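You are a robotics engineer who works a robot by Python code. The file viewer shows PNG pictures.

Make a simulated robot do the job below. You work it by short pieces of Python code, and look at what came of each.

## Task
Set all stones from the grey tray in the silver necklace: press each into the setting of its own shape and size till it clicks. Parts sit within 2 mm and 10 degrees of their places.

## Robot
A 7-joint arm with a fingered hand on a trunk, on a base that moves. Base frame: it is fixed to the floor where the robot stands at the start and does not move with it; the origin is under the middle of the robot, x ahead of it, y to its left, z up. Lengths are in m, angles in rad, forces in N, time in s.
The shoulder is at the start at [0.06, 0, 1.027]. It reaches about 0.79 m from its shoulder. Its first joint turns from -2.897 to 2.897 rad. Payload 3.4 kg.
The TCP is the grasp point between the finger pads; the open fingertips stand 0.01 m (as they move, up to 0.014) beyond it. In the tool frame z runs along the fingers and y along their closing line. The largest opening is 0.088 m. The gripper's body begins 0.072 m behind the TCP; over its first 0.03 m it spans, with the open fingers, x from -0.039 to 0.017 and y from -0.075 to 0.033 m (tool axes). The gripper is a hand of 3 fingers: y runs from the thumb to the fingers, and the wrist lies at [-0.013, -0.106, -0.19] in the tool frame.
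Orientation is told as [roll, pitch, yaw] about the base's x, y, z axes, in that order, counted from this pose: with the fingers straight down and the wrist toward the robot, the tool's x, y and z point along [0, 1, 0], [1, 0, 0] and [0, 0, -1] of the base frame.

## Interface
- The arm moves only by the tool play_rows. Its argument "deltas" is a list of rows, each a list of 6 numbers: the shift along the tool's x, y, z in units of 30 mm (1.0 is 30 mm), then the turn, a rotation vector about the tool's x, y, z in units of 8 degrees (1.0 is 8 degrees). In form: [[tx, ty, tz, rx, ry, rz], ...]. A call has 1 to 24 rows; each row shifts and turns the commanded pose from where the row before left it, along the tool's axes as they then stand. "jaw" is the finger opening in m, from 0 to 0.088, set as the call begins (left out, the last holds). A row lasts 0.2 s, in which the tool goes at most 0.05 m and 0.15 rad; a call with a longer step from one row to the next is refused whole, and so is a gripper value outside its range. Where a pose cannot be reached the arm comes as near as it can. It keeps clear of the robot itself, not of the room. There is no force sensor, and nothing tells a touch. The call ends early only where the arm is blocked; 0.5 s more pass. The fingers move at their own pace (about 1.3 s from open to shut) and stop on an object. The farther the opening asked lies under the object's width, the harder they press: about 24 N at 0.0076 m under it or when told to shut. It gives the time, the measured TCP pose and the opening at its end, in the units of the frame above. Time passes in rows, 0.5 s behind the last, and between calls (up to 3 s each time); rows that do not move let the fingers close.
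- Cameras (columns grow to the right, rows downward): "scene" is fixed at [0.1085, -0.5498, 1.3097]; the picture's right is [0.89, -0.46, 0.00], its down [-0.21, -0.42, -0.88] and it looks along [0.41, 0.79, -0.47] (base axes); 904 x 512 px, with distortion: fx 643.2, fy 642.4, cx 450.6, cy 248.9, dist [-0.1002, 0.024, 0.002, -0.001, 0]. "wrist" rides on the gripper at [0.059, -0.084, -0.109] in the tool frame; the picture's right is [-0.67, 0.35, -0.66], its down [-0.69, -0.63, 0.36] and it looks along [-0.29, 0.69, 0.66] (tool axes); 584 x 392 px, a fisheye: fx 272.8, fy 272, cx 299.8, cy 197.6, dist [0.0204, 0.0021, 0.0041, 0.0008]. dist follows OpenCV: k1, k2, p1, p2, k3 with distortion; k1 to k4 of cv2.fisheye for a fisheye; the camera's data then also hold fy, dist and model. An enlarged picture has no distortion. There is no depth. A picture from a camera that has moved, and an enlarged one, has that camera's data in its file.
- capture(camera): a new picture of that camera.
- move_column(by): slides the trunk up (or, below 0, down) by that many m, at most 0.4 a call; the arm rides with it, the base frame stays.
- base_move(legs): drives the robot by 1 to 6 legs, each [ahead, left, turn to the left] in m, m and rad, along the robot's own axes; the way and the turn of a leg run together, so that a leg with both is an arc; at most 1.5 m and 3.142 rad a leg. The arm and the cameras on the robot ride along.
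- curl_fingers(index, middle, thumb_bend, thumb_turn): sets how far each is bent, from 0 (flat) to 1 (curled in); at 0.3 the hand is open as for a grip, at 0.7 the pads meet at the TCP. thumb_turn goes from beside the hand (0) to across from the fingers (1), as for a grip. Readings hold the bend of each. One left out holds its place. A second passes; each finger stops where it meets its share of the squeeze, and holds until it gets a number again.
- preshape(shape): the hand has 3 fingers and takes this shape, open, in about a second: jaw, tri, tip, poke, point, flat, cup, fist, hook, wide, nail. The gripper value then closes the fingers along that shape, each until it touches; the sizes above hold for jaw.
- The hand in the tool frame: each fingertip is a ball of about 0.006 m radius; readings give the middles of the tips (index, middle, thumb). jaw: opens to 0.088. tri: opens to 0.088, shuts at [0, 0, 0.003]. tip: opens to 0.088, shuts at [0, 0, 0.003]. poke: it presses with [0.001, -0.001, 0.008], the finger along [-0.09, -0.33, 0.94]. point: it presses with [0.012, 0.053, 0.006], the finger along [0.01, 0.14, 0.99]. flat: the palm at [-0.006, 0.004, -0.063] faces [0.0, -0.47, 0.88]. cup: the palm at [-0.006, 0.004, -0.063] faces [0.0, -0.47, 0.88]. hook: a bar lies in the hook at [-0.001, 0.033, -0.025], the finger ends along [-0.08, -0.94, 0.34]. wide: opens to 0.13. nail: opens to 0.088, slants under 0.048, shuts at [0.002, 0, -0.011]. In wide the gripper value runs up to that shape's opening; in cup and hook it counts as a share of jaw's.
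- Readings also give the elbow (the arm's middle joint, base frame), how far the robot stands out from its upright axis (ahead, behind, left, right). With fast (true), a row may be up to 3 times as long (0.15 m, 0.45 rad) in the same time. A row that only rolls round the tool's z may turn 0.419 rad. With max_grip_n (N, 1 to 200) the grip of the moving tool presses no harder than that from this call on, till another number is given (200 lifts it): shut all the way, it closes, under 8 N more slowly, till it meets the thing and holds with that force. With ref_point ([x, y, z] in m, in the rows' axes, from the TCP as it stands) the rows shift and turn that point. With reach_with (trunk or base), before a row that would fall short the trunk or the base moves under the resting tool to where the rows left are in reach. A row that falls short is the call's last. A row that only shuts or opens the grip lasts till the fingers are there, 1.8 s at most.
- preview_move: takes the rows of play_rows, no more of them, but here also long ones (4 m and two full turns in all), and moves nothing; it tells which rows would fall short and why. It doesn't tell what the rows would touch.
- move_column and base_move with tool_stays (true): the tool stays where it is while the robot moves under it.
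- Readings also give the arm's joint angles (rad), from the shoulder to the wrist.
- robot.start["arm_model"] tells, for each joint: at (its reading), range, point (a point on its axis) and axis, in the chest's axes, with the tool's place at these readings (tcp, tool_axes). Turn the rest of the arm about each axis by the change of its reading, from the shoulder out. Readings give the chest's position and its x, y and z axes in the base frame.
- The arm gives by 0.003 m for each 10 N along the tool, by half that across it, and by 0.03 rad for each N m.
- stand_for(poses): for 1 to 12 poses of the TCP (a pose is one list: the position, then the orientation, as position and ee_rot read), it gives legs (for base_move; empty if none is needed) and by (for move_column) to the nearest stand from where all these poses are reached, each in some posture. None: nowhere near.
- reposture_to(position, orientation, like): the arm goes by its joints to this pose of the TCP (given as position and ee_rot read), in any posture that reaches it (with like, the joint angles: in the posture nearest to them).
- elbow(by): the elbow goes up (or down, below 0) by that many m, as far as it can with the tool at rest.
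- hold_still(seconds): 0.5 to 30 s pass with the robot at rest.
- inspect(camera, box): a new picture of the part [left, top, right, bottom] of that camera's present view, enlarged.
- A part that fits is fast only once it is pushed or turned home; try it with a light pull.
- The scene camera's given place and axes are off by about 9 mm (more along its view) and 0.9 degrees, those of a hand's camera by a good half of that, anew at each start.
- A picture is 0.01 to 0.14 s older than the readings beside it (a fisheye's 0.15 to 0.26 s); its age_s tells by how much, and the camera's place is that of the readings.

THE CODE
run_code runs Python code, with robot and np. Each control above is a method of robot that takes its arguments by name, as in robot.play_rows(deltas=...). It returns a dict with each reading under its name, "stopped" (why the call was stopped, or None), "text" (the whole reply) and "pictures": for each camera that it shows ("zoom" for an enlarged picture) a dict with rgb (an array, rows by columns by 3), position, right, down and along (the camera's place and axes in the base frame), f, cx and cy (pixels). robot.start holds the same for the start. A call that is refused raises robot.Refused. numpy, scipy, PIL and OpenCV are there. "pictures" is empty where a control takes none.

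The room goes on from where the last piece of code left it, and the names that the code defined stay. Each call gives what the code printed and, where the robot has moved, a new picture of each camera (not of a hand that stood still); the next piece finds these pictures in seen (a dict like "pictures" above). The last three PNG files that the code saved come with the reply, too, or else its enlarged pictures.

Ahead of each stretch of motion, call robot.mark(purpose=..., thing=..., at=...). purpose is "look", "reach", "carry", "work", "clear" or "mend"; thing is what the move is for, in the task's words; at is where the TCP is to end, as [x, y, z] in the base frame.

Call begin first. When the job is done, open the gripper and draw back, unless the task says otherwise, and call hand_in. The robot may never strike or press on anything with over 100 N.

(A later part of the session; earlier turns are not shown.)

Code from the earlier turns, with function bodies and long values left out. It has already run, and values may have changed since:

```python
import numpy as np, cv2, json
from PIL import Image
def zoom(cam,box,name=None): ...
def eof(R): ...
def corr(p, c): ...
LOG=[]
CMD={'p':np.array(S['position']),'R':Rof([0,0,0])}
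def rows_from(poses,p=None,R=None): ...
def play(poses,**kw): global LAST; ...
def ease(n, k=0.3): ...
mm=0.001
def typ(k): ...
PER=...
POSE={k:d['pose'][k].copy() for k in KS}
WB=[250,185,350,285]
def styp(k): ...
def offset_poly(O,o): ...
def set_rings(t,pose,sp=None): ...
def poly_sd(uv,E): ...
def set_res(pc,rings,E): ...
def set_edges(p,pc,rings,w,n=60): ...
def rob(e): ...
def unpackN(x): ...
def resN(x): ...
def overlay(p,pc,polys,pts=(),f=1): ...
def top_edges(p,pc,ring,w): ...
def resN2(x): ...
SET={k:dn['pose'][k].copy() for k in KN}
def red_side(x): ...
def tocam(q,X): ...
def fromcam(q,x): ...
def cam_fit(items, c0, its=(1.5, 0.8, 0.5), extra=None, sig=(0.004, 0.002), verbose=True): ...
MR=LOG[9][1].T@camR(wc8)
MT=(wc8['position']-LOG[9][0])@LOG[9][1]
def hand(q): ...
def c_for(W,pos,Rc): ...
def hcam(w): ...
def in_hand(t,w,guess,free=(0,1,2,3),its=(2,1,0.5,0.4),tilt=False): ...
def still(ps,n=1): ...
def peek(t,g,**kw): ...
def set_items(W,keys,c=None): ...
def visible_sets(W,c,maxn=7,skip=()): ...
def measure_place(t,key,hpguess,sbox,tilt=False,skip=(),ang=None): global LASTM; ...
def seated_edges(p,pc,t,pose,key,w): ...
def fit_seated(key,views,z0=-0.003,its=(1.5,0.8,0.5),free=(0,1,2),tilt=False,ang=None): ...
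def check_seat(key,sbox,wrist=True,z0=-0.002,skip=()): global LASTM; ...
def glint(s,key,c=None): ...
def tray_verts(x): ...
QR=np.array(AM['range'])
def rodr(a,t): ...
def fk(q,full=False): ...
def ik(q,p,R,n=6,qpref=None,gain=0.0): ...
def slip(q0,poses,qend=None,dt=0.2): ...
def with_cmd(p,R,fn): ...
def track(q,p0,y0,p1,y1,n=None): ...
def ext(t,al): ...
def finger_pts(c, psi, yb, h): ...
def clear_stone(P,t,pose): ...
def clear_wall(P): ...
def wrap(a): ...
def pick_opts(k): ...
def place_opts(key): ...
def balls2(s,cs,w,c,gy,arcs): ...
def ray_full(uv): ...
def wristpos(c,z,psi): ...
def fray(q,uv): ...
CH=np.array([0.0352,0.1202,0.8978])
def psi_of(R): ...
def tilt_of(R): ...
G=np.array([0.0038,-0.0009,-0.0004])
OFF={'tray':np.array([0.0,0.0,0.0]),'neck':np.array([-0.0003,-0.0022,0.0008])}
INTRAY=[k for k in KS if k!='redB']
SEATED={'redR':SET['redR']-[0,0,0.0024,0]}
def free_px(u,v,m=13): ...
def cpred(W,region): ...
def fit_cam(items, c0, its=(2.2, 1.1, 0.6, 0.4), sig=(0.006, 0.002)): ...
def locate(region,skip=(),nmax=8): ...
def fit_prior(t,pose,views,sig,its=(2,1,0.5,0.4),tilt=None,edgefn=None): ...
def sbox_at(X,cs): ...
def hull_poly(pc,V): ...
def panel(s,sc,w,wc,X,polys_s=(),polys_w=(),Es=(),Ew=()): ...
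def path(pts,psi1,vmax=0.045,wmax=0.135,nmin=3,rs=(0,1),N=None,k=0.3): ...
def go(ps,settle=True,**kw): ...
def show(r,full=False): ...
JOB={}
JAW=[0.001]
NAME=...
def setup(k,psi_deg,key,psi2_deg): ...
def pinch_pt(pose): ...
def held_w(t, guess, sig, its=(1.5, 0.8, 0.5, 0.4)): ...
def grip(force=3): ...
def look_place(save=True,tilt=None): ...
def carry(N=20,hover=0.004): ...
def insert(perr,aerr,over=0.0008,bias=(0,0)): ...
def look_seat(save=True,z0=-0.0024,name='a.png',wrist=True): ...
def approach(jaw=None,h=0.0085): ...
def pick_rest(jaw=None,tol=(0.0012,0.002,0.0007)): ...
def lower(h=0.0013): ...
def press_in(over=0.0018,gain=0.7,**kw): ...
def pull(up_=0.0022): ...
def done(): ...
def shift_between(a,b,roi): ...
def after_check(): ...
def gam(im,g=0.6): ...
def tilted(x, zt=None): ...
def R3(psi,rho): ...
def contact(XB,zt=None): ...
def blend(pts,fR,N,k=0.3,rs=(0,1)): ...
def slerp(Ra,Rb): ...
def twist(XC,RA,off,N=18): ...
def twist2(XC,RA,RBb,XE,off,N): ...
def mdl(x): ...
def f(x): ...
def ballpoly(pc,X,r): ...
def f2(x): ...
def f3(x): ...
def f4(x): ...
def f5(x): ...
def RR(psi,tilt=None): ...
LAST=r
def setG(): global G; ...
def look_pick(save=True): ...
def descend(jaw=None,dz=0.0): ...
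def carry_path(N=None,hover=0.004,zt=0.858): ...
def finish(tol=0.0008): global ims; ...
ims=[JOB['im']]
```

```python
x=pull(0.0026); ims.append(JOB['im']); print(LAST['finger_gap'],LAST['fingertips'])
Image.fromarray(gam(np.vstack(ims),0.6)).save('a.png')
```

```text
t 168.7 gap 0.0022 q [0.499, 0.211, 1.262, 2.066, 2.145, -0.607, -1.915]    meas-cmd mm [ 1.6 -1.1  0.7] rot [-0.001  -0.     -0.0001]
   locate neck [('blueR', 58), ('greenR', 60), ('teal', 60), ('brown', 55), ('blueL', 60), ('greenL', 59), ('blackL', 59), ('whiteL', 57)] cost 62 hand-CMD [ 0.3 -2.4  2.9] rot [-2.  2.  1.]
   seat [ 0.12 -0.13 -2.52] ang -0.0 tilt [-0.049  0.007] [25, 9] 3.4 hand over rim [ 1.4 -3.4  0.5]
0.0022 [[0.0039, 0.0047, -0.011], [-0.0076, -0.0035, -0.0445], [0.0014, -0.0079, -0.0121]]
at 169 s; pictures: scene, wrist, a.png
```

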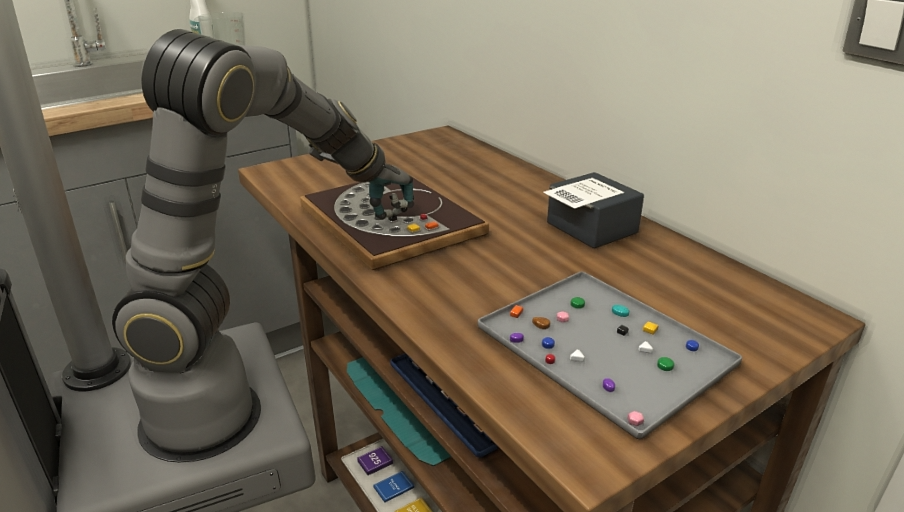

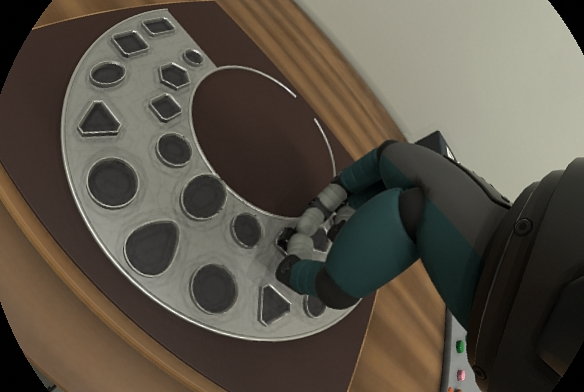

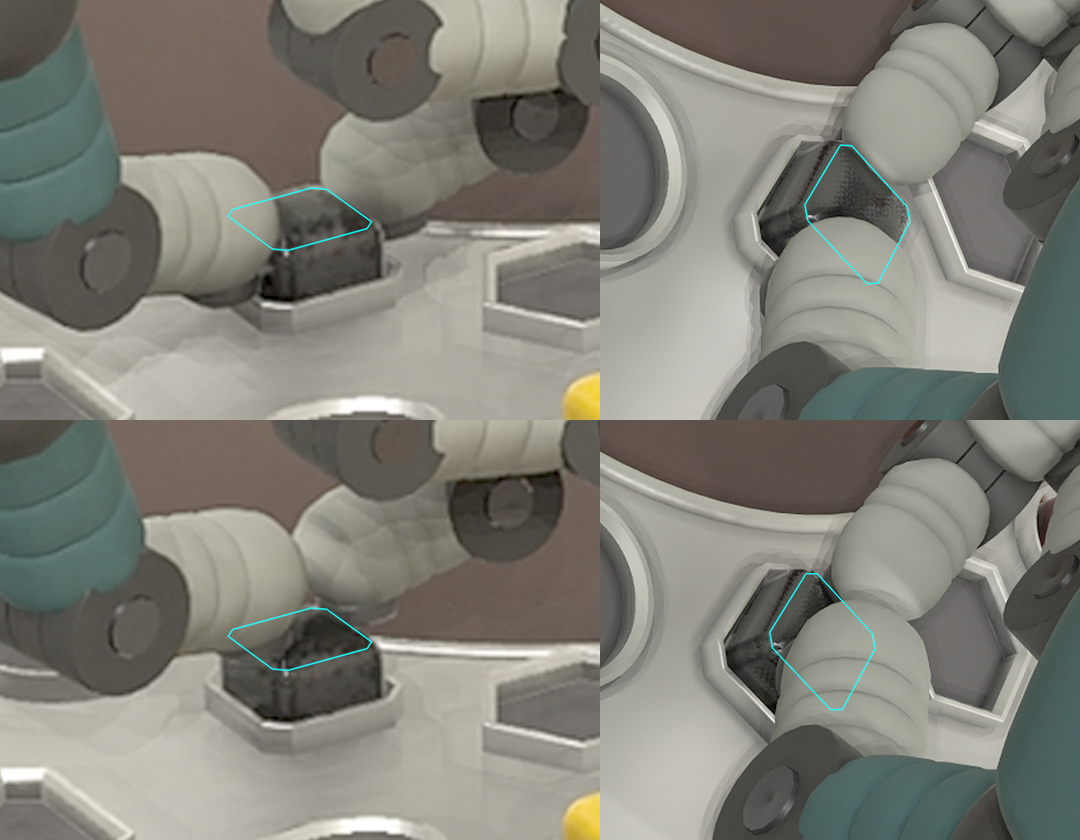

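```python
done()
def ease2(n,k=0.2,parts=2):
    m=n//parts; return np.concatenate([(i+ease(m,k))/parts for i in range(parts)])
def bez(pts):
    from math import comb
    C=np.array(pts,float); u_=np.linspace(0,1,400); n=len(C)-1
    B=sum(comb(n,i)*(u_**i*(1-u_)**(n-i))[:,None]*C[i] for i in range(n+1)); L=np.r_[0,np.cumsum(np.linalg.norm(np.diff(B,axis=0),axis=1))]
    return lambda s:np.array([np.interp(np.asarray(s)*L[-1],L,B[:,j]) for j in range(3)]).T
def cpath(p0,psi0,tgt,psi1,s,rs=(0.05,0.94),zt=0.856):
    a=np.r_[p0[:2],0.828]; b=np.r_[tgt[:2],zt]; m=a*0.5+b*0.5; m[2]=zt+0.008
    P=bez([p0,a,a+[0,0,0.014],m,b+[0,0,0.006],b,tgt])(s); u_=np.clip((s-rs[0])/(rs[1]-rs[0]),0,1)
    return [(P[i],RR(psi0+u_[i]*(psi1-psi0))) for i in range(len(s))]
def drift(q0,poses,dt=0.2):
    qs=[ik(q0,*poses[0])]
    for p,R in poses[1:]: qs.append(ik(qs[-1],p,R))
    qs=np.array(qs); S=[np.zeros(3)]
    for a,b in zip(qs[:-1],qs[1:]):
        qd=(b-a)/dt; qm=(a+b)/2; h=1e-3; p,R,J=fk(qm); Jd=(fk(qm+qd*h)[2]-fk(qm-qd*h)[2])/(2*h); S.append(S[-1]-R.T@(Jd@qd)[:3]*dt)
    S=np.array(S); dd=(S[:,2]-np.minimum.accumulate(S[:,2])).max()
    return S,dd,qs
for c,R,r in LOG:
    if c[2]<0.835 and (abs(c[1])<0.2 or c[1]>0.3): print(c.round(3),round(np.degrees(psi_of(R))),r['joint angles'],r['elbow']) if r['finger_gap']>0.012 else None
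```

```text
[ 0.565 -0.024  0.826] -25 [-0.227, 0.597, -0.243, 1.826, -0.822, 0.222, 1.264] [0.2286, 0.0293, 1.223]
[ 0.564 -0.025  0.813] -25 [-0.269, 0.635, -0.293, 1.831, -0.84, 0.18, 1.309] [0.2349, 0.0388, 1.2162]
[ 0.564 -0.025  0.812] -25 [-0.278, 0.639, -0.305, 1.833, -0.833, 0.173, 1.309] [0.2359, 0.0381, 1.2174]
[ 0.563 -0.024  0.813] -35 [-0.346, 0.665, -0.34, 1.792, -0.778, 0.297, 1.44] [0.2383, 0.0513, 1.2145]
[ 0.562 -0.024  0.799] -35 [-0.37, 0.702, -0.37, 1.796, -0.789, 0.264, 1.475] [0.2465, 0.0564, 1.2055]
[0.505 0.347 0.834] -15 [-0.86, 0.864, -0.075, 1.304, -0.742, 0.796, 1.567] [0.205, 0.1659, 1.1716]
[ 0.57  -0.118  0.812] 25 [0.377, 0.675, -0.442, 1.33, 1.045, 1.1, -1.604] [0.2668, 0.0364, 1.082]
[ 0.569 -0.115  0.802] 25 [0.349, 0.681, -0.468, 1.367, 1.079, 1.086, -1.635] [0.2699, 0.0427, 1.078]
[ 0.569 -0.115  0.802] 25 [0.349, 0.681, -0.468, 1.367, 1.079, 1.086, -1.634] [0.2699, 0.0427, 1.078]
[ 0.569 -0.115  0.817] 25 [0.347, 0.661, -0.475, 1.347, 1.058, 1.108, -1.602] [0.2627, 0.0452, 1.0837]
[0.505 0.314 0.83 ] 6 [-0.55, 0.099, -0.035, 2.035, -0.66, 0.433, 0.941] [0.1458, 0.154, 1.1519]
[0.507 0.313 0.823] 8 [-0.529, 0.11, -0.031, 2.04, -0.625, 0.391, 0.866] [0.1517, 0.1497, 1.1519]
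[0.506 0.312 0.824] 4 [-0.562, 0.117, -0.045, 2.035, -0.702, 0.438, 1.011] [0.1484, 0.1514, 1.15]
[0.506 0.312 0.824] 4 [-0.562, 0.115, -0.045, 2.035, -0.7, 0.438, 1.009] [0.1484, 0.1514, 1.15]
[ 0.56  -0.152  0.81 ] -29 [0.262, 0.449, -0.379, 1.665, 0.515, 0.394, -0.456] [0.2285, 0.0678, 1.1204]
[ 0.561 -0.153  0.801] -29 [0.281, 0.468, -0.358, 1.667, 0.534, 0.372, -0.476] [0.2339, 0.0663, 1.1195]
[ 0.572 -0.087  0.81 ] 11 [0.169, 0.532, -0.536, 1.592, 1.096, 0.831, -1.438] [0.2482, 0.0741, 1.1062]
[ 0.57  -0.088  0.802] 11 [0.18, 0.539, -0.527, 1.607, 1.114, 0.819, -1.466] [0.2483, 0.0745, 1.1066]
at 169 s; pictures: none, as the robot has not moved
```

```python
QN=np.array([0.169,0.532,-0.536,1.592,1.096,0.831,-1.438]); PN=np.array([0.572,-0.087,0.81]); PSN=np.radians(11)
def qnom(p,psi):
    q=QN.copy()
    for s_ in np.linspace(0,1,14)[1:]: q=ik(q,PN+(p-PN)*s_,RR(PSN+(psi-PSN)*s_),n=3)
    return q
sN=ease2(44)
def evalpair(k,psi,key,psi2,q0=None):
    p0=POSE[k][:3]; q0=qnom(p0,psi) if q0 is None else q0
    ps=cpath(p0,psi,SET[key][:3]+[0,0,0.004],psi2,sN); S,dd,qs=drift(q0,[(p0,RR(psi))]+ps)
    return dd,S[-1],np.abs(np.diff(qs,axis=0)).max(),np.minimum(qs-QR[:,0],QR[:,1]-qs).min(),np.abs(qs[:,5]).min()
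tests=[('teal',26,'teal',97.5),('teal',26,'teal',-82.5),('brown',34,'brown',-82.5),('brown',-146,'brown',-262.5),('yellowA',24,'yellowL',97.5),('yellowA',24,'yellowL',7.5),('yellowA',-66,'yellowL',7.5),('orangeA',35,'orangeL',7.5),('orangeA',35,'orangeL',97.5),('orangeA',-55,'orangeL',7.5),
('purpleB',-12,'purpleR',97.5),('purpleB',-12,'purpleR',-82.5),('purpleB',-12,'purpleL',97.5),('purpleA',71,'purpleL',97.5),('purpleA',-109,'purpleL',-82.5),('purpleA',-109,'purpleR',-82.5),('pinkA',26,'pinkR',37.5),('pinkA',-34,'pinkR',37.5),('pinkA',26,'pinkL',97.5),('pinkB',-87,'pinkL',-22.5),('pinkB',-87,'pinkR',37.5),('whiteB',-12,'whiteL',7.5),('whiteA',-9,'whiteR',67.5),('whiteA',51,'whiteR',67.5),('blackA',23,'blackL',7.5),('blackA',-67,'blackL',7.5),('blackA',23,'blackL',97.5),('greenA',-20,'greenL',30),('greenB',0,'greenR',50),('blueA',0,'blueR',50),('blueB',-50,'blueL',20),('redA',-70,'redL',-10)]
for k,a,key,b in tests:
    dd,S,dq,mg,q6=evalpair(k,np.radians(a),key,np.radians(b)); print(f'{k:8s}{a:6.0f} {key:8s}{b:7.1f}  down {dd:.3f} end',S.round(3),f'dq {dq:.2f} margin {mg:.2f} minq6 {q6:.2f}')
Image.fromarray(np.zeros((8,8,3),np.uint8)).save('a.png')
```

```text
teal        26 teal       97.5  down 0.002 end [-0.041  0.052 -0.005] dq 0.03 margin 0.81 minq6 0.93
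teal        26 teal      -82.5  down 0.120 end [0.071 0.002 0.072] dq 0.19 margin 0.20 minq6 0.44
brown       34 brown     -82.5  down 0.127 end [ 0.105 -0.122  0.11 ] dq 0.30 margin 0.13 minq6 0.36
brown     -146 brown    -262.5  down 0.054 end [-0.026 -0.032  0.053] dq 0.09 margin -1.39 minq6 1.83
yellowA     24 yellowL    97.5  down 0.002 end [-0.081  0.072 -0.014] dq 0.06 margin 0.90 minq6 0.98
yellowA     24 yellowL     7.5  down 0.026 end [-0.016  0.1   -0.018] dq 0.13 margin 0.64 minq6 0.42
yellowA    -66 yellowL     7.5  down 0.001 end [ 0.096  0.067 -0.061] dq 0.07 margin 0.76 minq6 0.75
orangeA     35 orangeL     7.5  down 0.046 end [-0.023  0.019  0.037] dq 0.14 margin 0.45 minq6 0.39
orangeA     35 orangeL    97.5  down 0.001 end [-0.072  0.037 -0.014] dq 0.07 margin 0.58 minq6 0.79
orangeA    -55 orangeL     7.5  down 0.001 end [ 0.035  0.064 -0.013] dq 0.05 margin 0.53 minq6 0.63
purpleB    -12 purpleR    97.5  down 0.008 end [-0.03   0.05   0.003] dq 0.04 margin 0.55 minq6 0.55
purpleB    -12 purpleR   -82.5  down 0.034 end [ 0.074 -0.023 -0.061] dq 0.26 margin 0.43 minq6 0.37
purpleB    -12 purpleL    97.5  down 0.003 end [-0.069  0.08  -0.022] dq 0.06 margin 0.44 minq6 0.54
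purpleA     71 purpleL    97.5  down 0.003 end [-0.09   0.004 -0.004] dq 0.04 margin 0.64 minq6 0.91
purpleA   -109 purpleL   -82.5  down 0.161 end [  155.46    542.098 -1510.071] dq 37.83 margin -35.31 minq6 1.30
purpleA   -109 purpleR   -82.5  down 0.000 end [ 0.041 -0.011 -0.006] dq 0.03 margin 0.34 minq6 1.30
pinkA       26 pinkR      37.5  down 0.007 end [-0.012  0.03   0.005] dq 0.04 margin 0.53 minq6 0.37
pinkA      -34 pinkR      37.5  down 0.017 end [ 0.017  0.032 -0.049] dq 0.13 margin 0.48 minq6 0.41
pinkA       26 pinkL      97.5  down 0.001 end [-0.051  0.045 -0.005] dq 0.05 margin 0.71 minq6 0.79
pinkB      -87 pinkL     -22.5  down 0.001 end [ 0.136  0.061 -0.052] dq 0.08 margin 0.57 minq6 0.87
pinkB      -87 pinkR      37.5  down 0.132 end [ 0.062  0.034 -0.014] dq 0.39 margin 0.37 minq6 0.44
whiteB     -12 whiteL      7.5  down 0.028 end [ 0.04   0.055 -0.131] dq 0.32 margin 0.44 minq6 0.39
whiteA      -9 whiteR     67.5  down 0.002 end [-0.008  0.056 -0.006] dq 0.06 margin 0.37 minq6 0.45
whiteA      51 whiteR     67.5  down 0.002 end [-0.052  0.047 -0.012] dq 0.04 margin 0.45 minq6 0.65
blackA      23 blackL      7.5  down 0.033 end [-0.     0.047  0.012] dq 0.14 margin 0.53 minq6 0.40
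blackA     -67 blackL      7.5  down 0.002 end [ 0.076  0.05  -0.047] dq 0.06 margin 0.63 minq6 0.67
blackA      23 blackL     97.5  down 0.002 end [-0.058  0.058 -0.006] dq 0.04 margin 0.80 minq6 0.93
greenA     -20 greenL     30.0  down 0.005 end [ 0.032  0.063 -0.059] dq 0.10 margin 0.43 minq6 0.40
greenB       0 greenR     50.0  down 0.003 end [-0.018  0.093 -0.027] dq 0.06 margin 0.36 minq6 0.38
blueA        0 blueR      50.0  down 0.002 end [-0.009  0.054 -0.004] dq 0.07 margin 0.35 minq6 0.41
blueB      -50 blueL      20.0  down 0.000 end [ 0.083  0.107 -0.122] dq 0.09 margin 0.54 minq6 0.49
redA       -70 redL      -10.0  down 0.001 end [ 0.066  0.074 -0.025] dq 0.06 margin 0.51 minq6 0.67
at 169 s; pictures: a.png
```

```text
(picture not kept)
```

```python
print(CH)
CH0=CH.copy()
for dz in (0,-0.08,-0.14,-0.2):
    CH[:]=CH0+[0,0,dz]; print('dz',dz)
    for k,a,key,b in [('brown',34,'brown',-82.5),('orangeA',35,'orangeL',7.5),('whiteB',-12,'whiteL',7.5),('blueB',-50,'blueL',20),('teal',26,'teal',97.5),('pinkB',-87,'pinkL',-22.5),('purpleA',-109,'purpleR',-82.5),('purpleB',-12,'purpleL',97.5)]:
        dd,S,dq,mg,q6=evalpair(k,np.radians(a),key,np.radians(b)); print(f'   {k:8s}{a:6.0f} {key:8s}{b:7.1f}  down {dd:.3f} end',S.round(3),f'dq {dq:.2f} margin {mg:.2f} minq6 {q6:.2f}')
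CH[:]=CH0
```

```text
[0.0352 0.1202 0.8978]
dz 0
   brown       34 brown     -82.5  down 0.127 end [ 0.105 -0.122  0.11 ] dq 0.30 margin 0.13 minq6 0.36
   orangeA     35 orangeL     7.5  down 0.046 end [-0.023  0.019  0.037] dq 0.14 margin 0.45 minq6 0.39
   whiteB     -12 whiteL      7.5  down 0.028 end [ 0.04   0.055 -0.131] dq 0.32 margin 0.44 minq6 0.39
   blueB      -50 blueL      20.0  down 0.000 end [ 0.083  0.107 -0.122] dq 0.09 margin 0.54 minq6 0.49
   teal        26 teal       97.5  down 0.002 end [-0.041  0.052 -0.005] dq 0.03 margin 0.81 minq6 0.93
   pinkB      -87 pinkL     -22.5  down 0.001 end [ 0.136  0.061 -0.052] dq 0.08 margin 0.57 minq6 0.87
   purpleA   -109 purpleR   -82.5  down 0.000 end [ 0.041 -0.011 -0.006] dq 0.03 margin 0.34 minq6 1.30
   purpleB    -12 purpleL    97.5  down 0.003 end [-0.069  0.08  -0.022] dq 0.06 margin 0.44 minq6 0.54
dz -0.08
   brown       34 brown     -82.5  down 0.095 end [ 0.1   -0.082  0.073] dq 0.19 margin -0.09 minq6 0.63
   orangeA     35 orangeL     7.5  down 0.035 end [-0.019  0.035  0.023] dq 0.09 margin 0.63 minq6 0.65
   whiteB     -12 whiteL      7.5  down 0.027 end [ 0.055  0.065 -0.044] dq 0.11 margin 0.63 minq6 0.64
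   blueB      -50 blueL      20.0  down 0.002 end [ 0.09   0.09  -0.149] dq 0.10 margin 0.68 minq6 0.70
   teal        26 teal       97.5  down 0.002 end [-0.041  0.053 -0.007] dq 0.03 margin 0.75 minq6 1.09
   pinkB      -87 pinkL     -22.5  down 0.002 end [ 0.135  0.051 -0.067] dq 0.09 margin 0.69 minq6 1.00
   purpleA   -109 purpleR   -82.5  down 0.000 end [ 0.04  -0.012 -0.01 ] dq 0.03 margin 0.26 minq6 1.37
   purpleB    -12 purpleL    97.5  down 0.005 end [-0.061  0.079 -0.027] dq 0.07 margin 0.62 minq6 0.71
dz -0.14
   brown       34 brown     -82.5  down 0.082 end [ 0.105 -0.058  0.05 ] dq 0.16 margin -0.26 minq6 0.82
   orangeA     35 orangeL     7.5  down 0.028 end [-0.018  0.05   0.011] dq 0.08 margin 0.77 minq6 0.84
   whiteB     -12 whiteL      7.5  down 0.023 end [ 0.061  0.07  -0.041] dq 0.09 margin 0.81 minq6 0.83
   blueB      -50 blueL      20.0  down 0.009 end [ 0.12   0.102 -0.212] dq 0.17 margin 0.32 minq6 0.87
   teal        26 teal       97.5  down 0.002 end [-0.043  0.053 -0.01 ] dq 0.04 margin 0.60 minq6 1.25
   pinkB      -87 pinkL     -22.5  down 0.002 end [ 0.14   0.034 -0.095] dq 0.10 margin 0.53 minq6 1.14
   purpleA   -109 purpleR   -82.5  down 0.000 end [ 0.037 -0.014 -0.014] dq 0.03 margin 0.09 minq6 1.54
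   purpleB    -12 purpleL    97.5  down 0.005 end [-0.057  0.085 -0.03 ] dq 0.07 margin 0.65 minq6 0.86
dz -0.2
   brown       34 brown     -82.5  down 0.106 end [ 1.556 -0.338 -0.4  ] dq 0.83 margin -0.56 minq6 1.01
   orangeA     35 orangeL     7.5  down 0.024 end [-0.004  0.089 -0.023] dq 0.15 margin 0.35 minq6 1.04
   whiteB     -12 whiteL      7.5  down 0.019 end [ 0.069  0.073 -0.058] dq 0.08 margin 0.73 minq6 1.03
   blueB      -50 blueL      20.0  down 24253.043 end [ 29572.349 -17455.668  20349.789] dq 116.45 margin -87.91 minq6 0.73
   teal        26 teal       97.5  down 0.001 end [-0.064  0.078 -0.039] dq 0.12 margin 0.27 minq6 1.47
   pinkB      -87 pinkL     -22.5  down 0.001 end [ 0.31  -0.002 -0.237] dq 0.39 margin -0.03 minq6 1.33
   purpleA   -109 purpleR   -82.5  down 0.000 end [ 0.039 -0.015 -0.019] dq 0.04 margin -0.14 minq6 1.70
   purpleB    -12 purpleL    97.5  down 0.005 end [-0.057  0.1   -0.042] dq 0.09 margin 0.44 minq6 1.05
at 169 s; pictures: none, as the robot has not moved
```

```python
for k in INTRAY:
    if typ(k) in PER:
        print(k,'|'.join(f" {np.degrees(o['psi']):.0f} w{o['w']*1000:.0f} wall{o['wall']*1000:.1f} "+','.join(f'{j}{v*1000:.1f}' for j,v in o['cl'].items() if v<0.001 and j in INTRAY) for o in pick_opts(k)))
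print()
for key in SET:
    if key not in SEATED and styp(key) in PER:
        print(key,'|'.join(f" {np.degrees(o['psi']):.0f} w{o['w']*1000:.0f} "+','.join(f'{j}{"*" if j in SEATED else ""}{v*1000:.1f}' for j,v in o['cl'].items() if v<0.001) for o in place_opts(key)))
```

```text
orangeA  35 w20 wall-0.5 | -55 w12 wall-3.0 
pinkA  86 w15 wall28.0 | -94 w15 wall21.9 | -34 w15 wall28.3 | 26 w15 wall47.9 brown1.0
brown  34 w18 wall26.8 
purpleA  -109 w13 wall0.7 | 71 w13 wall-0.5 
whiteA  51 w15 wall16.8 | -69 w15 wall34.0 | -9 w15 wall9.9 redA-0.3
teal  26 w18 wall1.7 
blackA  23 w12 wall36.0 | -67 w12 wall56.7 
yellowA  24 w16 wall2.9 | -66 w16 wall22.2 
whiteB  48 w15 wall44.6 | -72 w15 wall55.2 | -12 w15 wall44.7 
purpleB  -12 w13 wall2.4 
pinkB  33 w15 wall-2.7 | -87 w15 wall-2.3 | -27 w15 wall-2.3 

purpleR  97 w13 | -83 w13 
whiteR  -53 w15 purpleR0.1,greenR-0.4| 7 w15 | 67 w15 
brown  97 w18 greenR-0.4,greenL0.4| -83 w18 greenR0.4,greenL-0.4
whiteL  -53 w15 | 7 w15 | 67 w15 greenL-0.4,purpleL0.2
purpleL  97 w13 | -83 w13 
yellowL  7 w16 orangeL0.4| 97 w16 | -83 w16 
orangeL  7 w20 yellowL-0.8| 97 w12 | -83 w12 
pinkR  37 w15 purpleR0.8| 97 w15 yellowR*0.4| -83 w15 | -23 w15 redR*0.0,blackR*-1.0
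teal  97 w18 blueR-1.0,blueL-0.6| -83 w18 blueR-0.6,blueL-1.0
blackL  7 w12 | 97 w12 | -83 w12 
pinkL  37 w15 blackL-0.9,redL0.0| 97 w15 | -83 w15 yellowL0.4| -23 w15 purpleL0.8
at 169 s; pictures: none, as the robot has not moved
```

```python
setup('teal',26,'teal',97.5); setG(); R=RR(JOB['psi']); fin=pinch_pt(POSE['teal'])-R@G-OFF['tray']
q0=np.array(LAST['joint angles']); pA=CMD['p']+[0.008,-0.02,0.05]; qA=ik(q0,pA,CMD['R']); pB=fin+[0,0.0,0.07]; qB=qnom(pB,JOB['psi']); print(qA.round(2),qB.round(2))
for s_ in np.linspace(0,1,9):
    p,Q,J,P=fk(qA+(qB-qA)*s_,True); print(p.round(3),eof(Q).round(2),P[3].round(2))
pv=robot.preview_move(deltas=rows_from(path([CMD['p']+[0,0,0.03],CMD['p']*0.5+fin*0.5+[0,0,0.05],fin+[0,0,0.06],fin+[0,0,0.0085]],JOB['psi'],vmax=0.046)))['text']; print(pv[:300])
```

```text
teal -> teal psi [25.5 97.5] w 17.9 wall 1.7 tray nbrs []
[ 1.09  0.12  1.78  2.01  2.44 -0.64 -2.22] [ 0.06  0.67 -0.51  1.16  0.95  1.06 -1.2 ]
[0.466 0.347 0.877] [ 0.   -0.03  0.2 ] [0.14 0.11 1.16]
[0.553 0.321 0.928] [ 0.16 -0.26  0.1 ] [0.15 0.1  1.15]
[0.623 0.276 0.966] [ 0.29 -0.44  0.02] [0.17 0.08 1.15]
[0.673 0.223 0.984] [ 0.36 -0.57 -0.02] [0.19 0.07 1.14]
[0.703 0.173 0.981] [ 0.35 -0.64  0.03] [0.21 0.07 1.13]
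[0.715 0.128 0.96 ] [ 0.27 -0.63  0.14] [0.23 0.07 1.12]
[0.709 0.088 0.927] [ 0.16 -0.52  0.29] [0.25 0.07 1.1 ]
[0.687 0.047 0.893] [ 0.07 -0.31  0.4 ] [0.27 0.08 1.09]
[0.649 0.003 0.871] [-0.   -0.03  0.45] [0.28 0.09 1.08]
would fall short: row 10, 11, 12, 13 (row 10: joint 7 at its end (1 is at the shoulder); short by 0.014 m and 0.017 rad; another posture of the arm reaches the last pose; with reach_with the robot looks for a place from which the rows are in reach)
fingertips at the last pose, as now bent (base fram
at 169 s; pictures: scene, wrist
```

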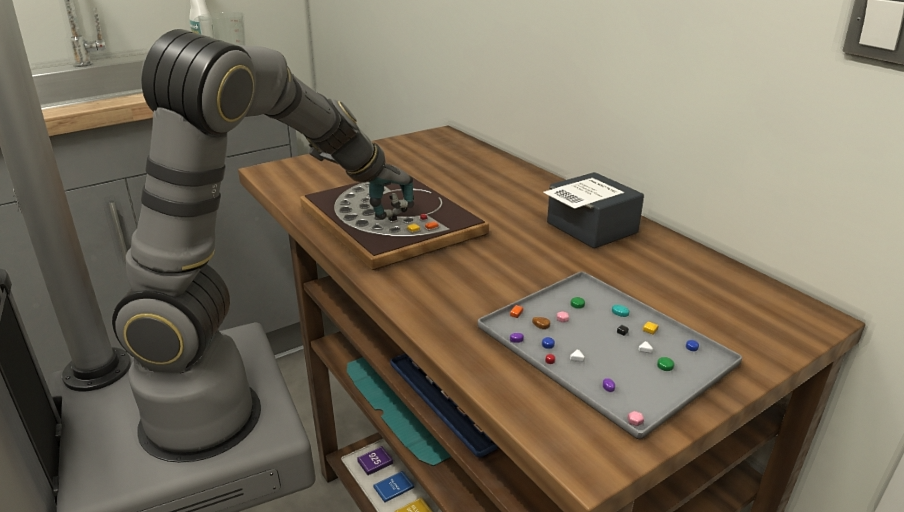

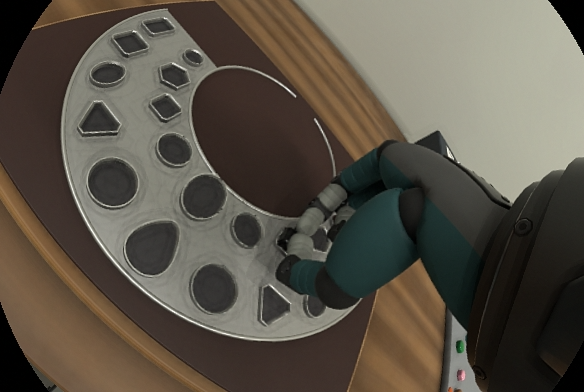

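```python
p0=CMD['p'].copy(); R0c=CMD['R']; robot.mark(purpose='clear',thing='black stone',at=(p0+[0.004,-0.01,0.05]).tolist())
P=bez([p0,p0+[0,0,0.03],p0+[0.004,-0.01,0.05]])(ease(5,0.35)); play([(p,R0c) for p in P],jaw=0.0215); JAW[0]=0.0215
robot.mark(purpose='reach',thing=NAME['teal'],at=fin.tolist())
pB=fin+[0,0,0.06]; r=robot.reposture_to(position=pB.tolist(),orientation=eof(R).tolist(),like=qnom(pB,JOB['psi']).tolist()); LAST=r; show(r)
print(np.array(r['position'])-pB,np.array(r['ee_rot'])-eof(R),r['chest position']); CMD['p'],CMD['R']=pB,R
assert np.linalg.norm(np.array(r['position'])-pB)<0.006 and not r['stopped']
tg=fin+[0,0,0.011]; go([(pB+(tg-pB)*t_,R) for t_ in ease(5,0.35)])
look_pick(); im=after_check(); Image.fromarray(im).save('b.png')
```

```text
t 170.2 gap 0.022 q [0.923, 0.197, 1.676, 1.995, 2.314, -0.7, -2.124]    meas-cmd mm [ 0.4 -0.8  3. ] rot [-0.001  -0.     -0.0001]
t 173.5 gap 0.022 q [0.087, 0.677, -0.464, 1.166, 0.932, 1.031, -1.206] [ 0.0017 -0.0009  0.0011] [ 0.001  -0.001  -0.0044] [0.0355, 0.1194, 0.8977]
t 175.4 gap 0.022 q [0.103, 0.712, -0.414, 1.262, 0.981, 0.925, -1.309]    meas-cmd mm [ 0.2  1.6 -0.6] rot [-0.001  -0.     -0.0024]
   locate tray [('blackA', 50), ('greenA', 50), ('pinkA', 60), ('blueB', 53), ('brown', 60)] cost 13 hand-CMD [ 0.6 -0.9 -1. ] rot [-1. -0. -6.]
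   stone-map [ 0.05  0.04 -0.04] 0.2 [42, 33] 1.2
   to go [-0.4  -0.71 -9.1 ] dpsi 0.5
   after blackR z -2.55 31 2.0
at 175 s; pictures: scene, wrist, a.png, b.png
```

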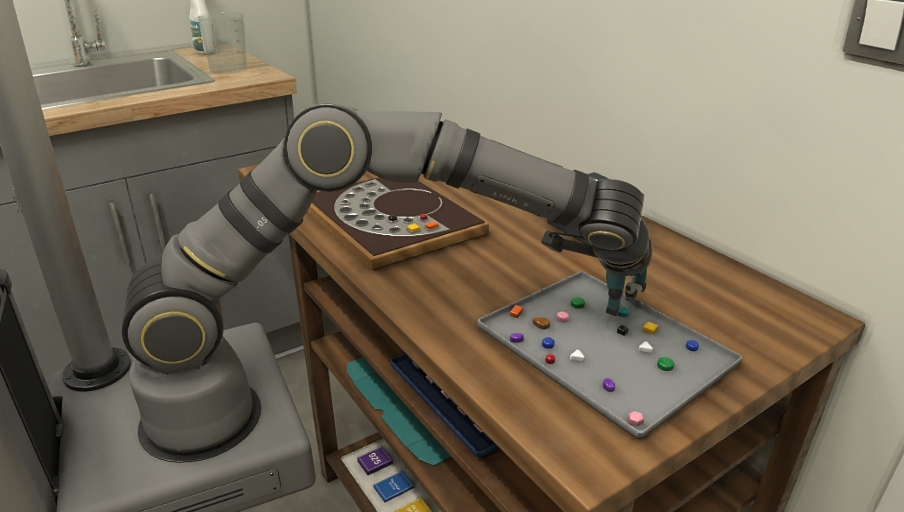

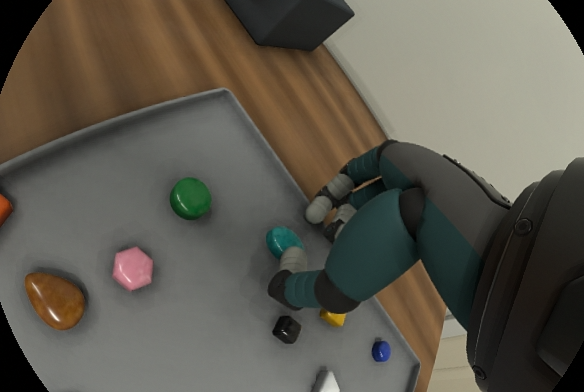

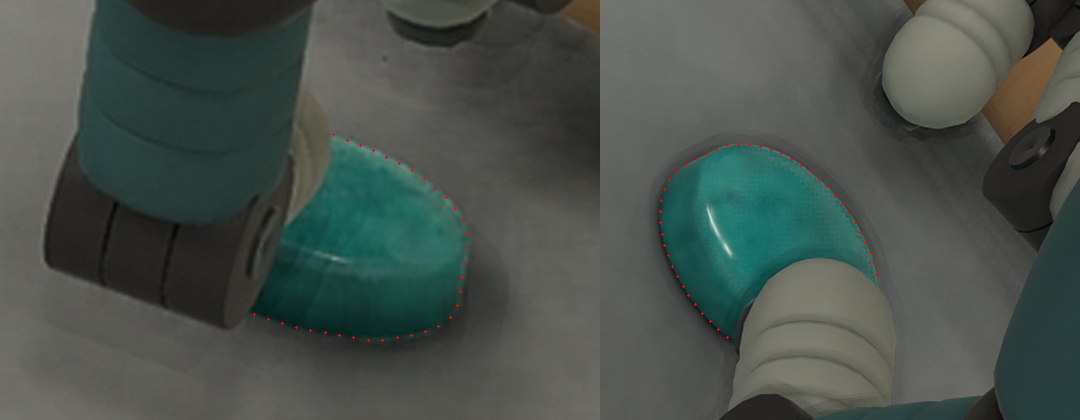

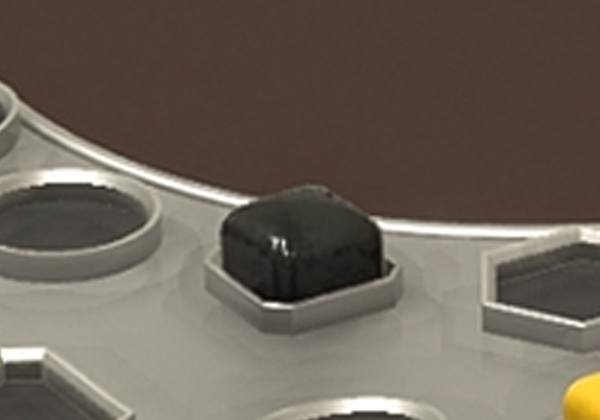

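```python
GX,GZ=3.8,-0.8; setG()
OFF['neck']=np.array([0.0,-1.7,0.3])*mm
def pick_rest(jaw=None,tol=(0.0011,0.002),look=True,force=3):
    if look: look_pick(False)
    e=descend(jaw); zh=G[2]+e[2]
    if not(abs(e[0])<tol[0] and abs(e[1])<tol[1] and -0.0016<zh<-0.0002) and np.abs(e).max()<0.003:
        print('   small correction'); R=CMD['R']; go([(CMD['p']+JOB['err']*0.85,R)]); look_pick(False); e=JOB['err']@JOB['L']['hR']; zh=G[2]+e[2]; print('   in tool axes',(e*1000).round(2))
    if abs(e[0])<tol[0] and abs(e[1])<tol[1] and -0.0016<zh<-0.0002:
        grip(force); Image.fromarray(np.hstack([JOB['im'],JOB['im2']])).save('a.png'); print('   tips',tipd()); return True
    Image.fromarray(JOB['im']).save('a.png'); return False
def tipd(): 
    f_=np.array(LAST['fingertips']); return round(float(np.linalg.norm(f_[0]-f_[2]))*1000,1)
pick_rest(look=False)
```

```text
t 176.9 gap 0.022 q [0.11, 0.719, -0.403, 1.278, 0.991, 0.909, -1.332]    meas-cmd mm [0.3 1.5 0.2] rot [-0.001  -0.     -0.0024]
   locate tray [('blackA', 50), ('greenA', 46), ('pinkA', 60), ('blueB', 51), ('brown', 60)] cost 12 hand-CMD [-0.4 -0.8 -1. ] rot [-1.  1. -6.]
   stone-map [-0.01 -0.01  0.01] 0.0 [48, 27] 1.6
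   to go [ 0.89 -0.09  0.02] dpsi 0.4
   in tool axes [-0.46  0.77  0.  ]
t 178.2 gap 0.0123 q [0.11, 0.719, -0.405, 1.276, 0.991, 0.909, -1.33]    meas-cmd mm [0.3 1.4 0.6] rot [-0.001  -0.     -0.0024]
   before [ 3.34  0.63 -0.8 ] 0.4 gripped [ 4.37 -0.44 -0.74] 0.8 40 1.3
   tips 26.1
at 178 s; pictures: scene, wrist, a.png
```

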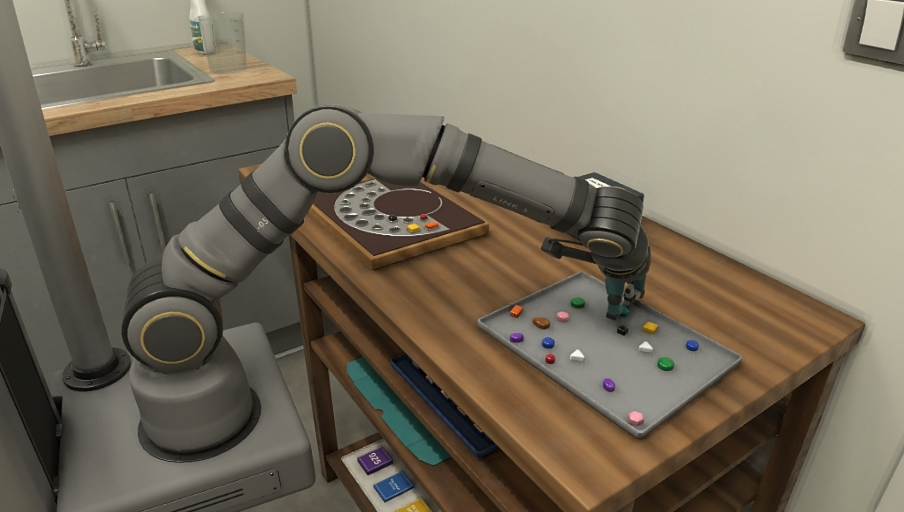

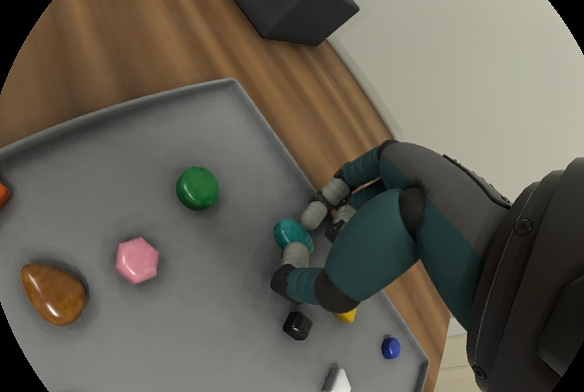

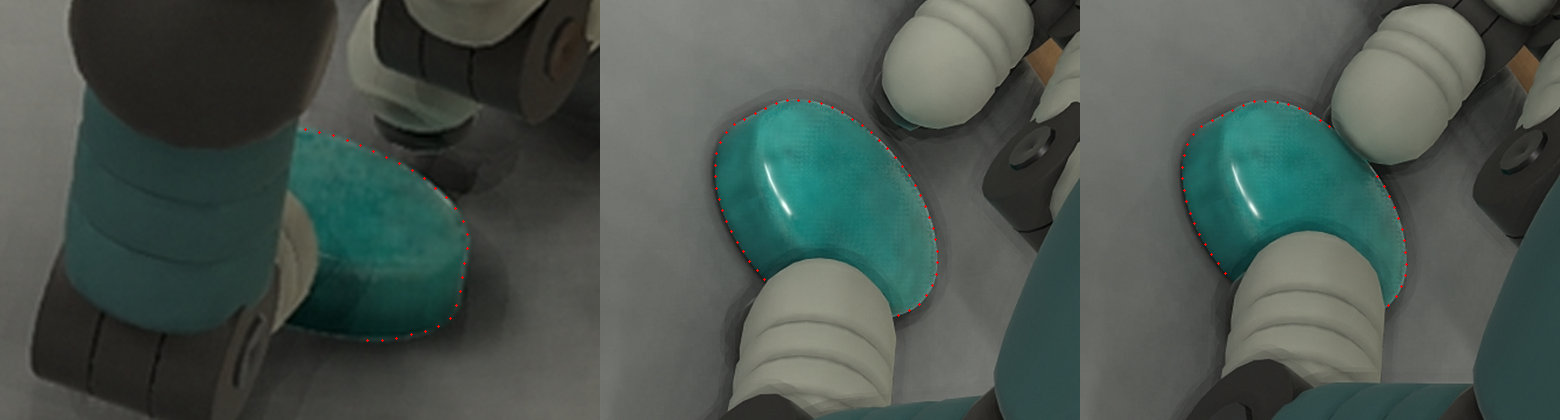

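```python
def held_pic(w,R,t,guess,tilt=0.3):
    wc=corr(w,c_for(w,R@MT,R@MR))
    pr,tl,o,ED,V=fit_prior(t,np.r_[R@guess[0],guess[1]+psi_of(R)],[(w,wc)],[0.001,0.0004,0.001,0.05],its=(1.5,0.8,0.5,0.4),tilt=tilt)
    return (pr[:3]@R*1000).round(2),(np.r_[tl,0]@R).round(2)
def crop_w(w): return w['rgb'][90:510,40:520]
def carry(n=22,parts=2,hover=0.004,rs=(0.05,0.94),dry=False):
    key=JOB['key']; h=JOB['held']; t=JOB['t']
    comp=wrap(h[1]+JOB['al'])-(np.radians(1.5) if t in('orange','yellow','black','pink','white') else 0) if t in PER else 0
    psi1=JOB['psi2']-comp; R=RR(psi1); fin=SET[key][:3]-R@(h[0]*[1,1,0]+[0,0,0.0])-OFF['neck']; tgt=fin+[0,0,hover]
    ps=cpath(CMD['p'],psi_of(CMD['R']),tgt,psi1,ease2(n*parts,0.17,parts),rs=rs)
    S,dd,qs=drift(np.array(LAST['joint angles']),[(CMD['p'],CMD['R'])]+ps)
    print('   model down',round(dd,3),'end',S[-1].round(3),'dq',np.abs(np.diff(qs,axis=0)).max().round(2),'margin',np.minimum(qs-QR[:,0],QR[:,1]-qs).min().round(2),'qend',qs[-1].round(2))
    if dry: return ps
    pv=robot.preview_move(deltas=rows_from(ps[parts-1::parts]))['text']; assert pv.startswith('every row'),pv
    robot.mark(purpose='carry',thing=NAME[t],at=(fin-[0,0,0.0024]).tolist())
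    if JOB['k'] in INTRAY: INTRAY.remove(JOB['k'])
    pics=[(zoom('wrist',WB),CMD['R'])]; d0=tipd()
    for i in range(parts):
        seg=ps[i*n:(i+1)*n]; r=play(still(seg,24-n) if i==parts-1 else seg)
        if r['stopped']: raise RuntimeError('stopped')
        if tipd()<d0-4: raise RuntimeError('dropped')
        if i==parts-1: robot.hold_still(seconds=0.5)
        pics.append((zoom('wrist',WB),CMD['R']))
    JOB['pics']=pics
    for w,Q in pics: print('   held',*held_pic(w,Q,t,h))
    Image.fromarray(gam(np.hstack([crop_w(w)[:,40:440] for w,Q in pics][-4:]),0.8)).save('b.png')
carry(); look_place(tilt=0.3)
```

```text
model down 0.002 end [-0.04   0.052 -0.004] dq 0.04 margin 0.82 qend [-0.48  0.34 -0.01  1.7   0.78  0.98 -1.62]
t 183.1 gap 0.0122 q [-0.19, 0.311, -0.274, 1.691, 0.845, 1.004, -1.552]    meas-cmd mm [ 1.1 -0.3 -0.7] rot [-0.002   0.002   0.0004]
t 188.0 gap 0.0122 q [-0.464, 0.346, 0.009, 1.698, 0.773, 0.986, -1.618]    meas-cmd mm [ 0.7  0.  -0.3] rot [-0.001   0.003  -0.0029]
   held [ 4.36 -0.42 -0.69] [0.01 0.   0.  ]
   held [ 4.78 -0.53 -0.74] [0.01 0.   0.  ]
   held [ 4.73 -0.41 -0.59] [ 0.01 -0.01 -0.  ]
   locate neck [('brown', 60), ('greenL', 59), ('greenR', 60), ('blackR', 31), ('whiteL', 57), ('whiteR', 57)] cost 40 hand-CMD [ 1.9 -1.  -0.4] rot [-1.  1. -3.]
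   stone-setting [1.75 1.02 3.53] ang -1.8 tilt [ 0.012 -0.016] held [ 4.51 -0.07 -0.23] was [ 4.37 -0.44 -0.74] [43, 35] 2.3
at 189 s; pictures: scene, wrist, b.png, a.png
```

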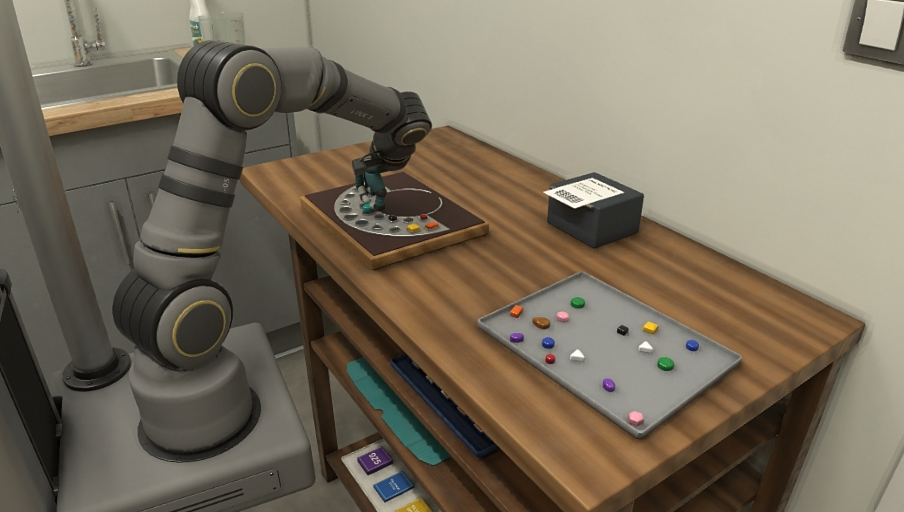

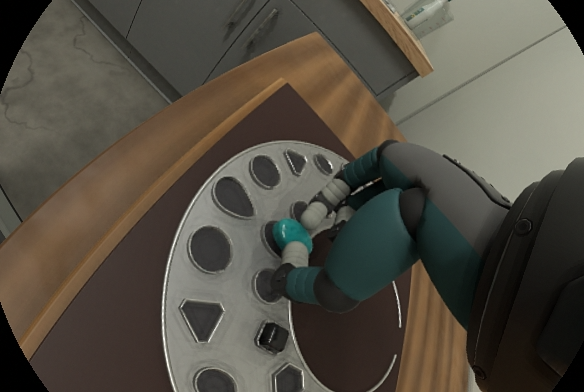

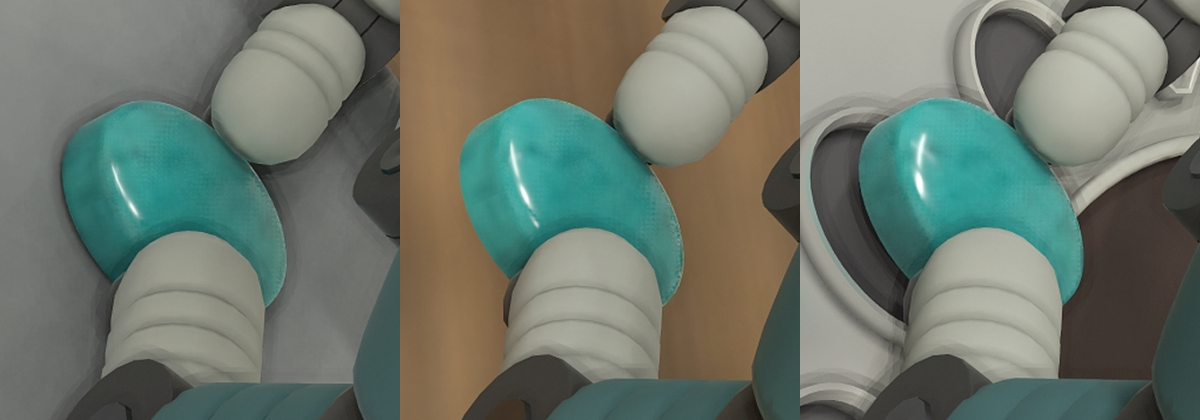

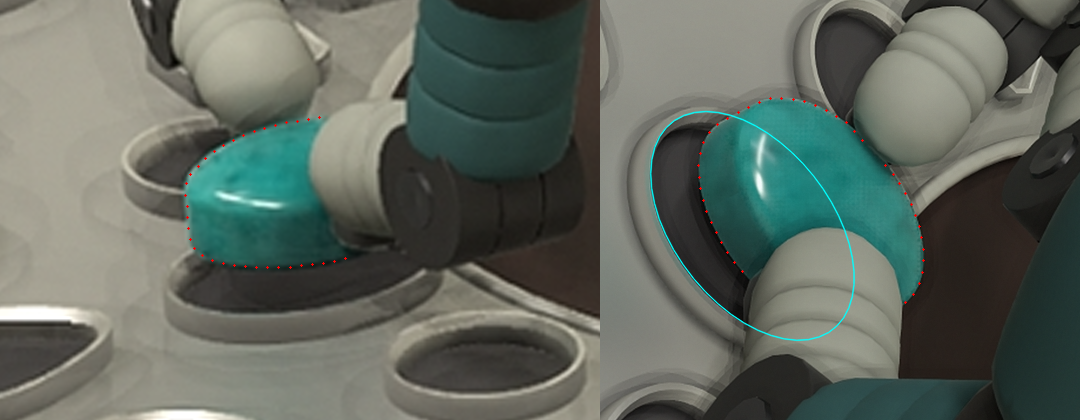

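```python
def finish(tol=0.00085,over=0.003):
    global ims
    ims=[JOB['im']]; ok=False
    if np.linalg.norm(JOB['perr'][:2])<tol and abs(JOB['aerr'])<0.05:
        d0=tipd(); x=press_in(over=over,gain=0.75); ims.append(JOB['im'])
        if abs(x[2])<0.0004:
            x=pull(0.0024); ims.append(JOB['im']); print('   tips',d0,'->',tipd()); ok=abs(x[2])<0.0004
    Image.fromarray(gam(np.vstack(ims),0.8)).save('a.png'); return ok
lower(); finish()
```

```text
t 189.8 gap 0.0122 q [-0.459, 0.353, 0.016, 1.693, 0.77, 1.005, -1.644]    meas-cmd mm [-0.3 -1.1  0.2] rot [0.001  0.001  0.0011]
   locate neck [('brown', 59), ('greenL', 60), ('greenR', 60), ('blackR', 31), ('whiteL', 57), ('whiteR', 56)] cost 39 hand-CMD [ 1.5 -0.7  0.2] rot [-2.  2.  1.]
   stone-setting [-0.43  0.32  1.9 ] ang 0.3 tilt [ 0.008 -0.015] held [ 4.51 -0.07 -0.21] was [ 4.51 -0.07 -0.23] [43, 36] 2.1
t 191.5 gap 0.0124 q [-0.456, 0.36, 0.017, 1.702, 0.777, 0.991, -1.658]    meas-cmd mm [ 0.  -0.8  2.2] rot [-0.001   0.001   0.0001]
   locate neck [('brown', 60), ('greenL', 60), ('greenR', 60), ('blackR', 31), ('whiteL', 57), ('whiteR', 57)] cost 41 hand-CMD [ 1.3 -0.5  2.5] rot [-0.  1. -0.]
   seat [ 0.1   0.05 -2.6 ] ang 0.1 tilt [ 0.026 -0.008] [19, 27] 1.6 hand over rim [ 4.1  1.  -3.4]
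t 193.4 gap 0.0007 q [-0.456, 0.356, 0.017, 1.693, 0.77, 1.004, -1.646]    meas-cmd mm [ 0.4  0.1 -0. ] rot [0.001  0.001  0.0001]
   locate neck [('brown', 59), ('greenL', 60), ('greenR', 60), ('blackR', 31), ('whiteL', 57), ('whiteR', 54)] cost 40 hand-CMD [ 1.5 -0.7  1.5] rot [-4.  3.  1.]
   seat [ 0.16  0.15 -2.63] ang 0.2 tilt [ 0.019 -0.005] [13, 11] 0.5 hand over rim [4.3 0.8 1.1]
   tips 26.1 -> 13.0
at 193 s; pictures: scene, wrist, a.png
```

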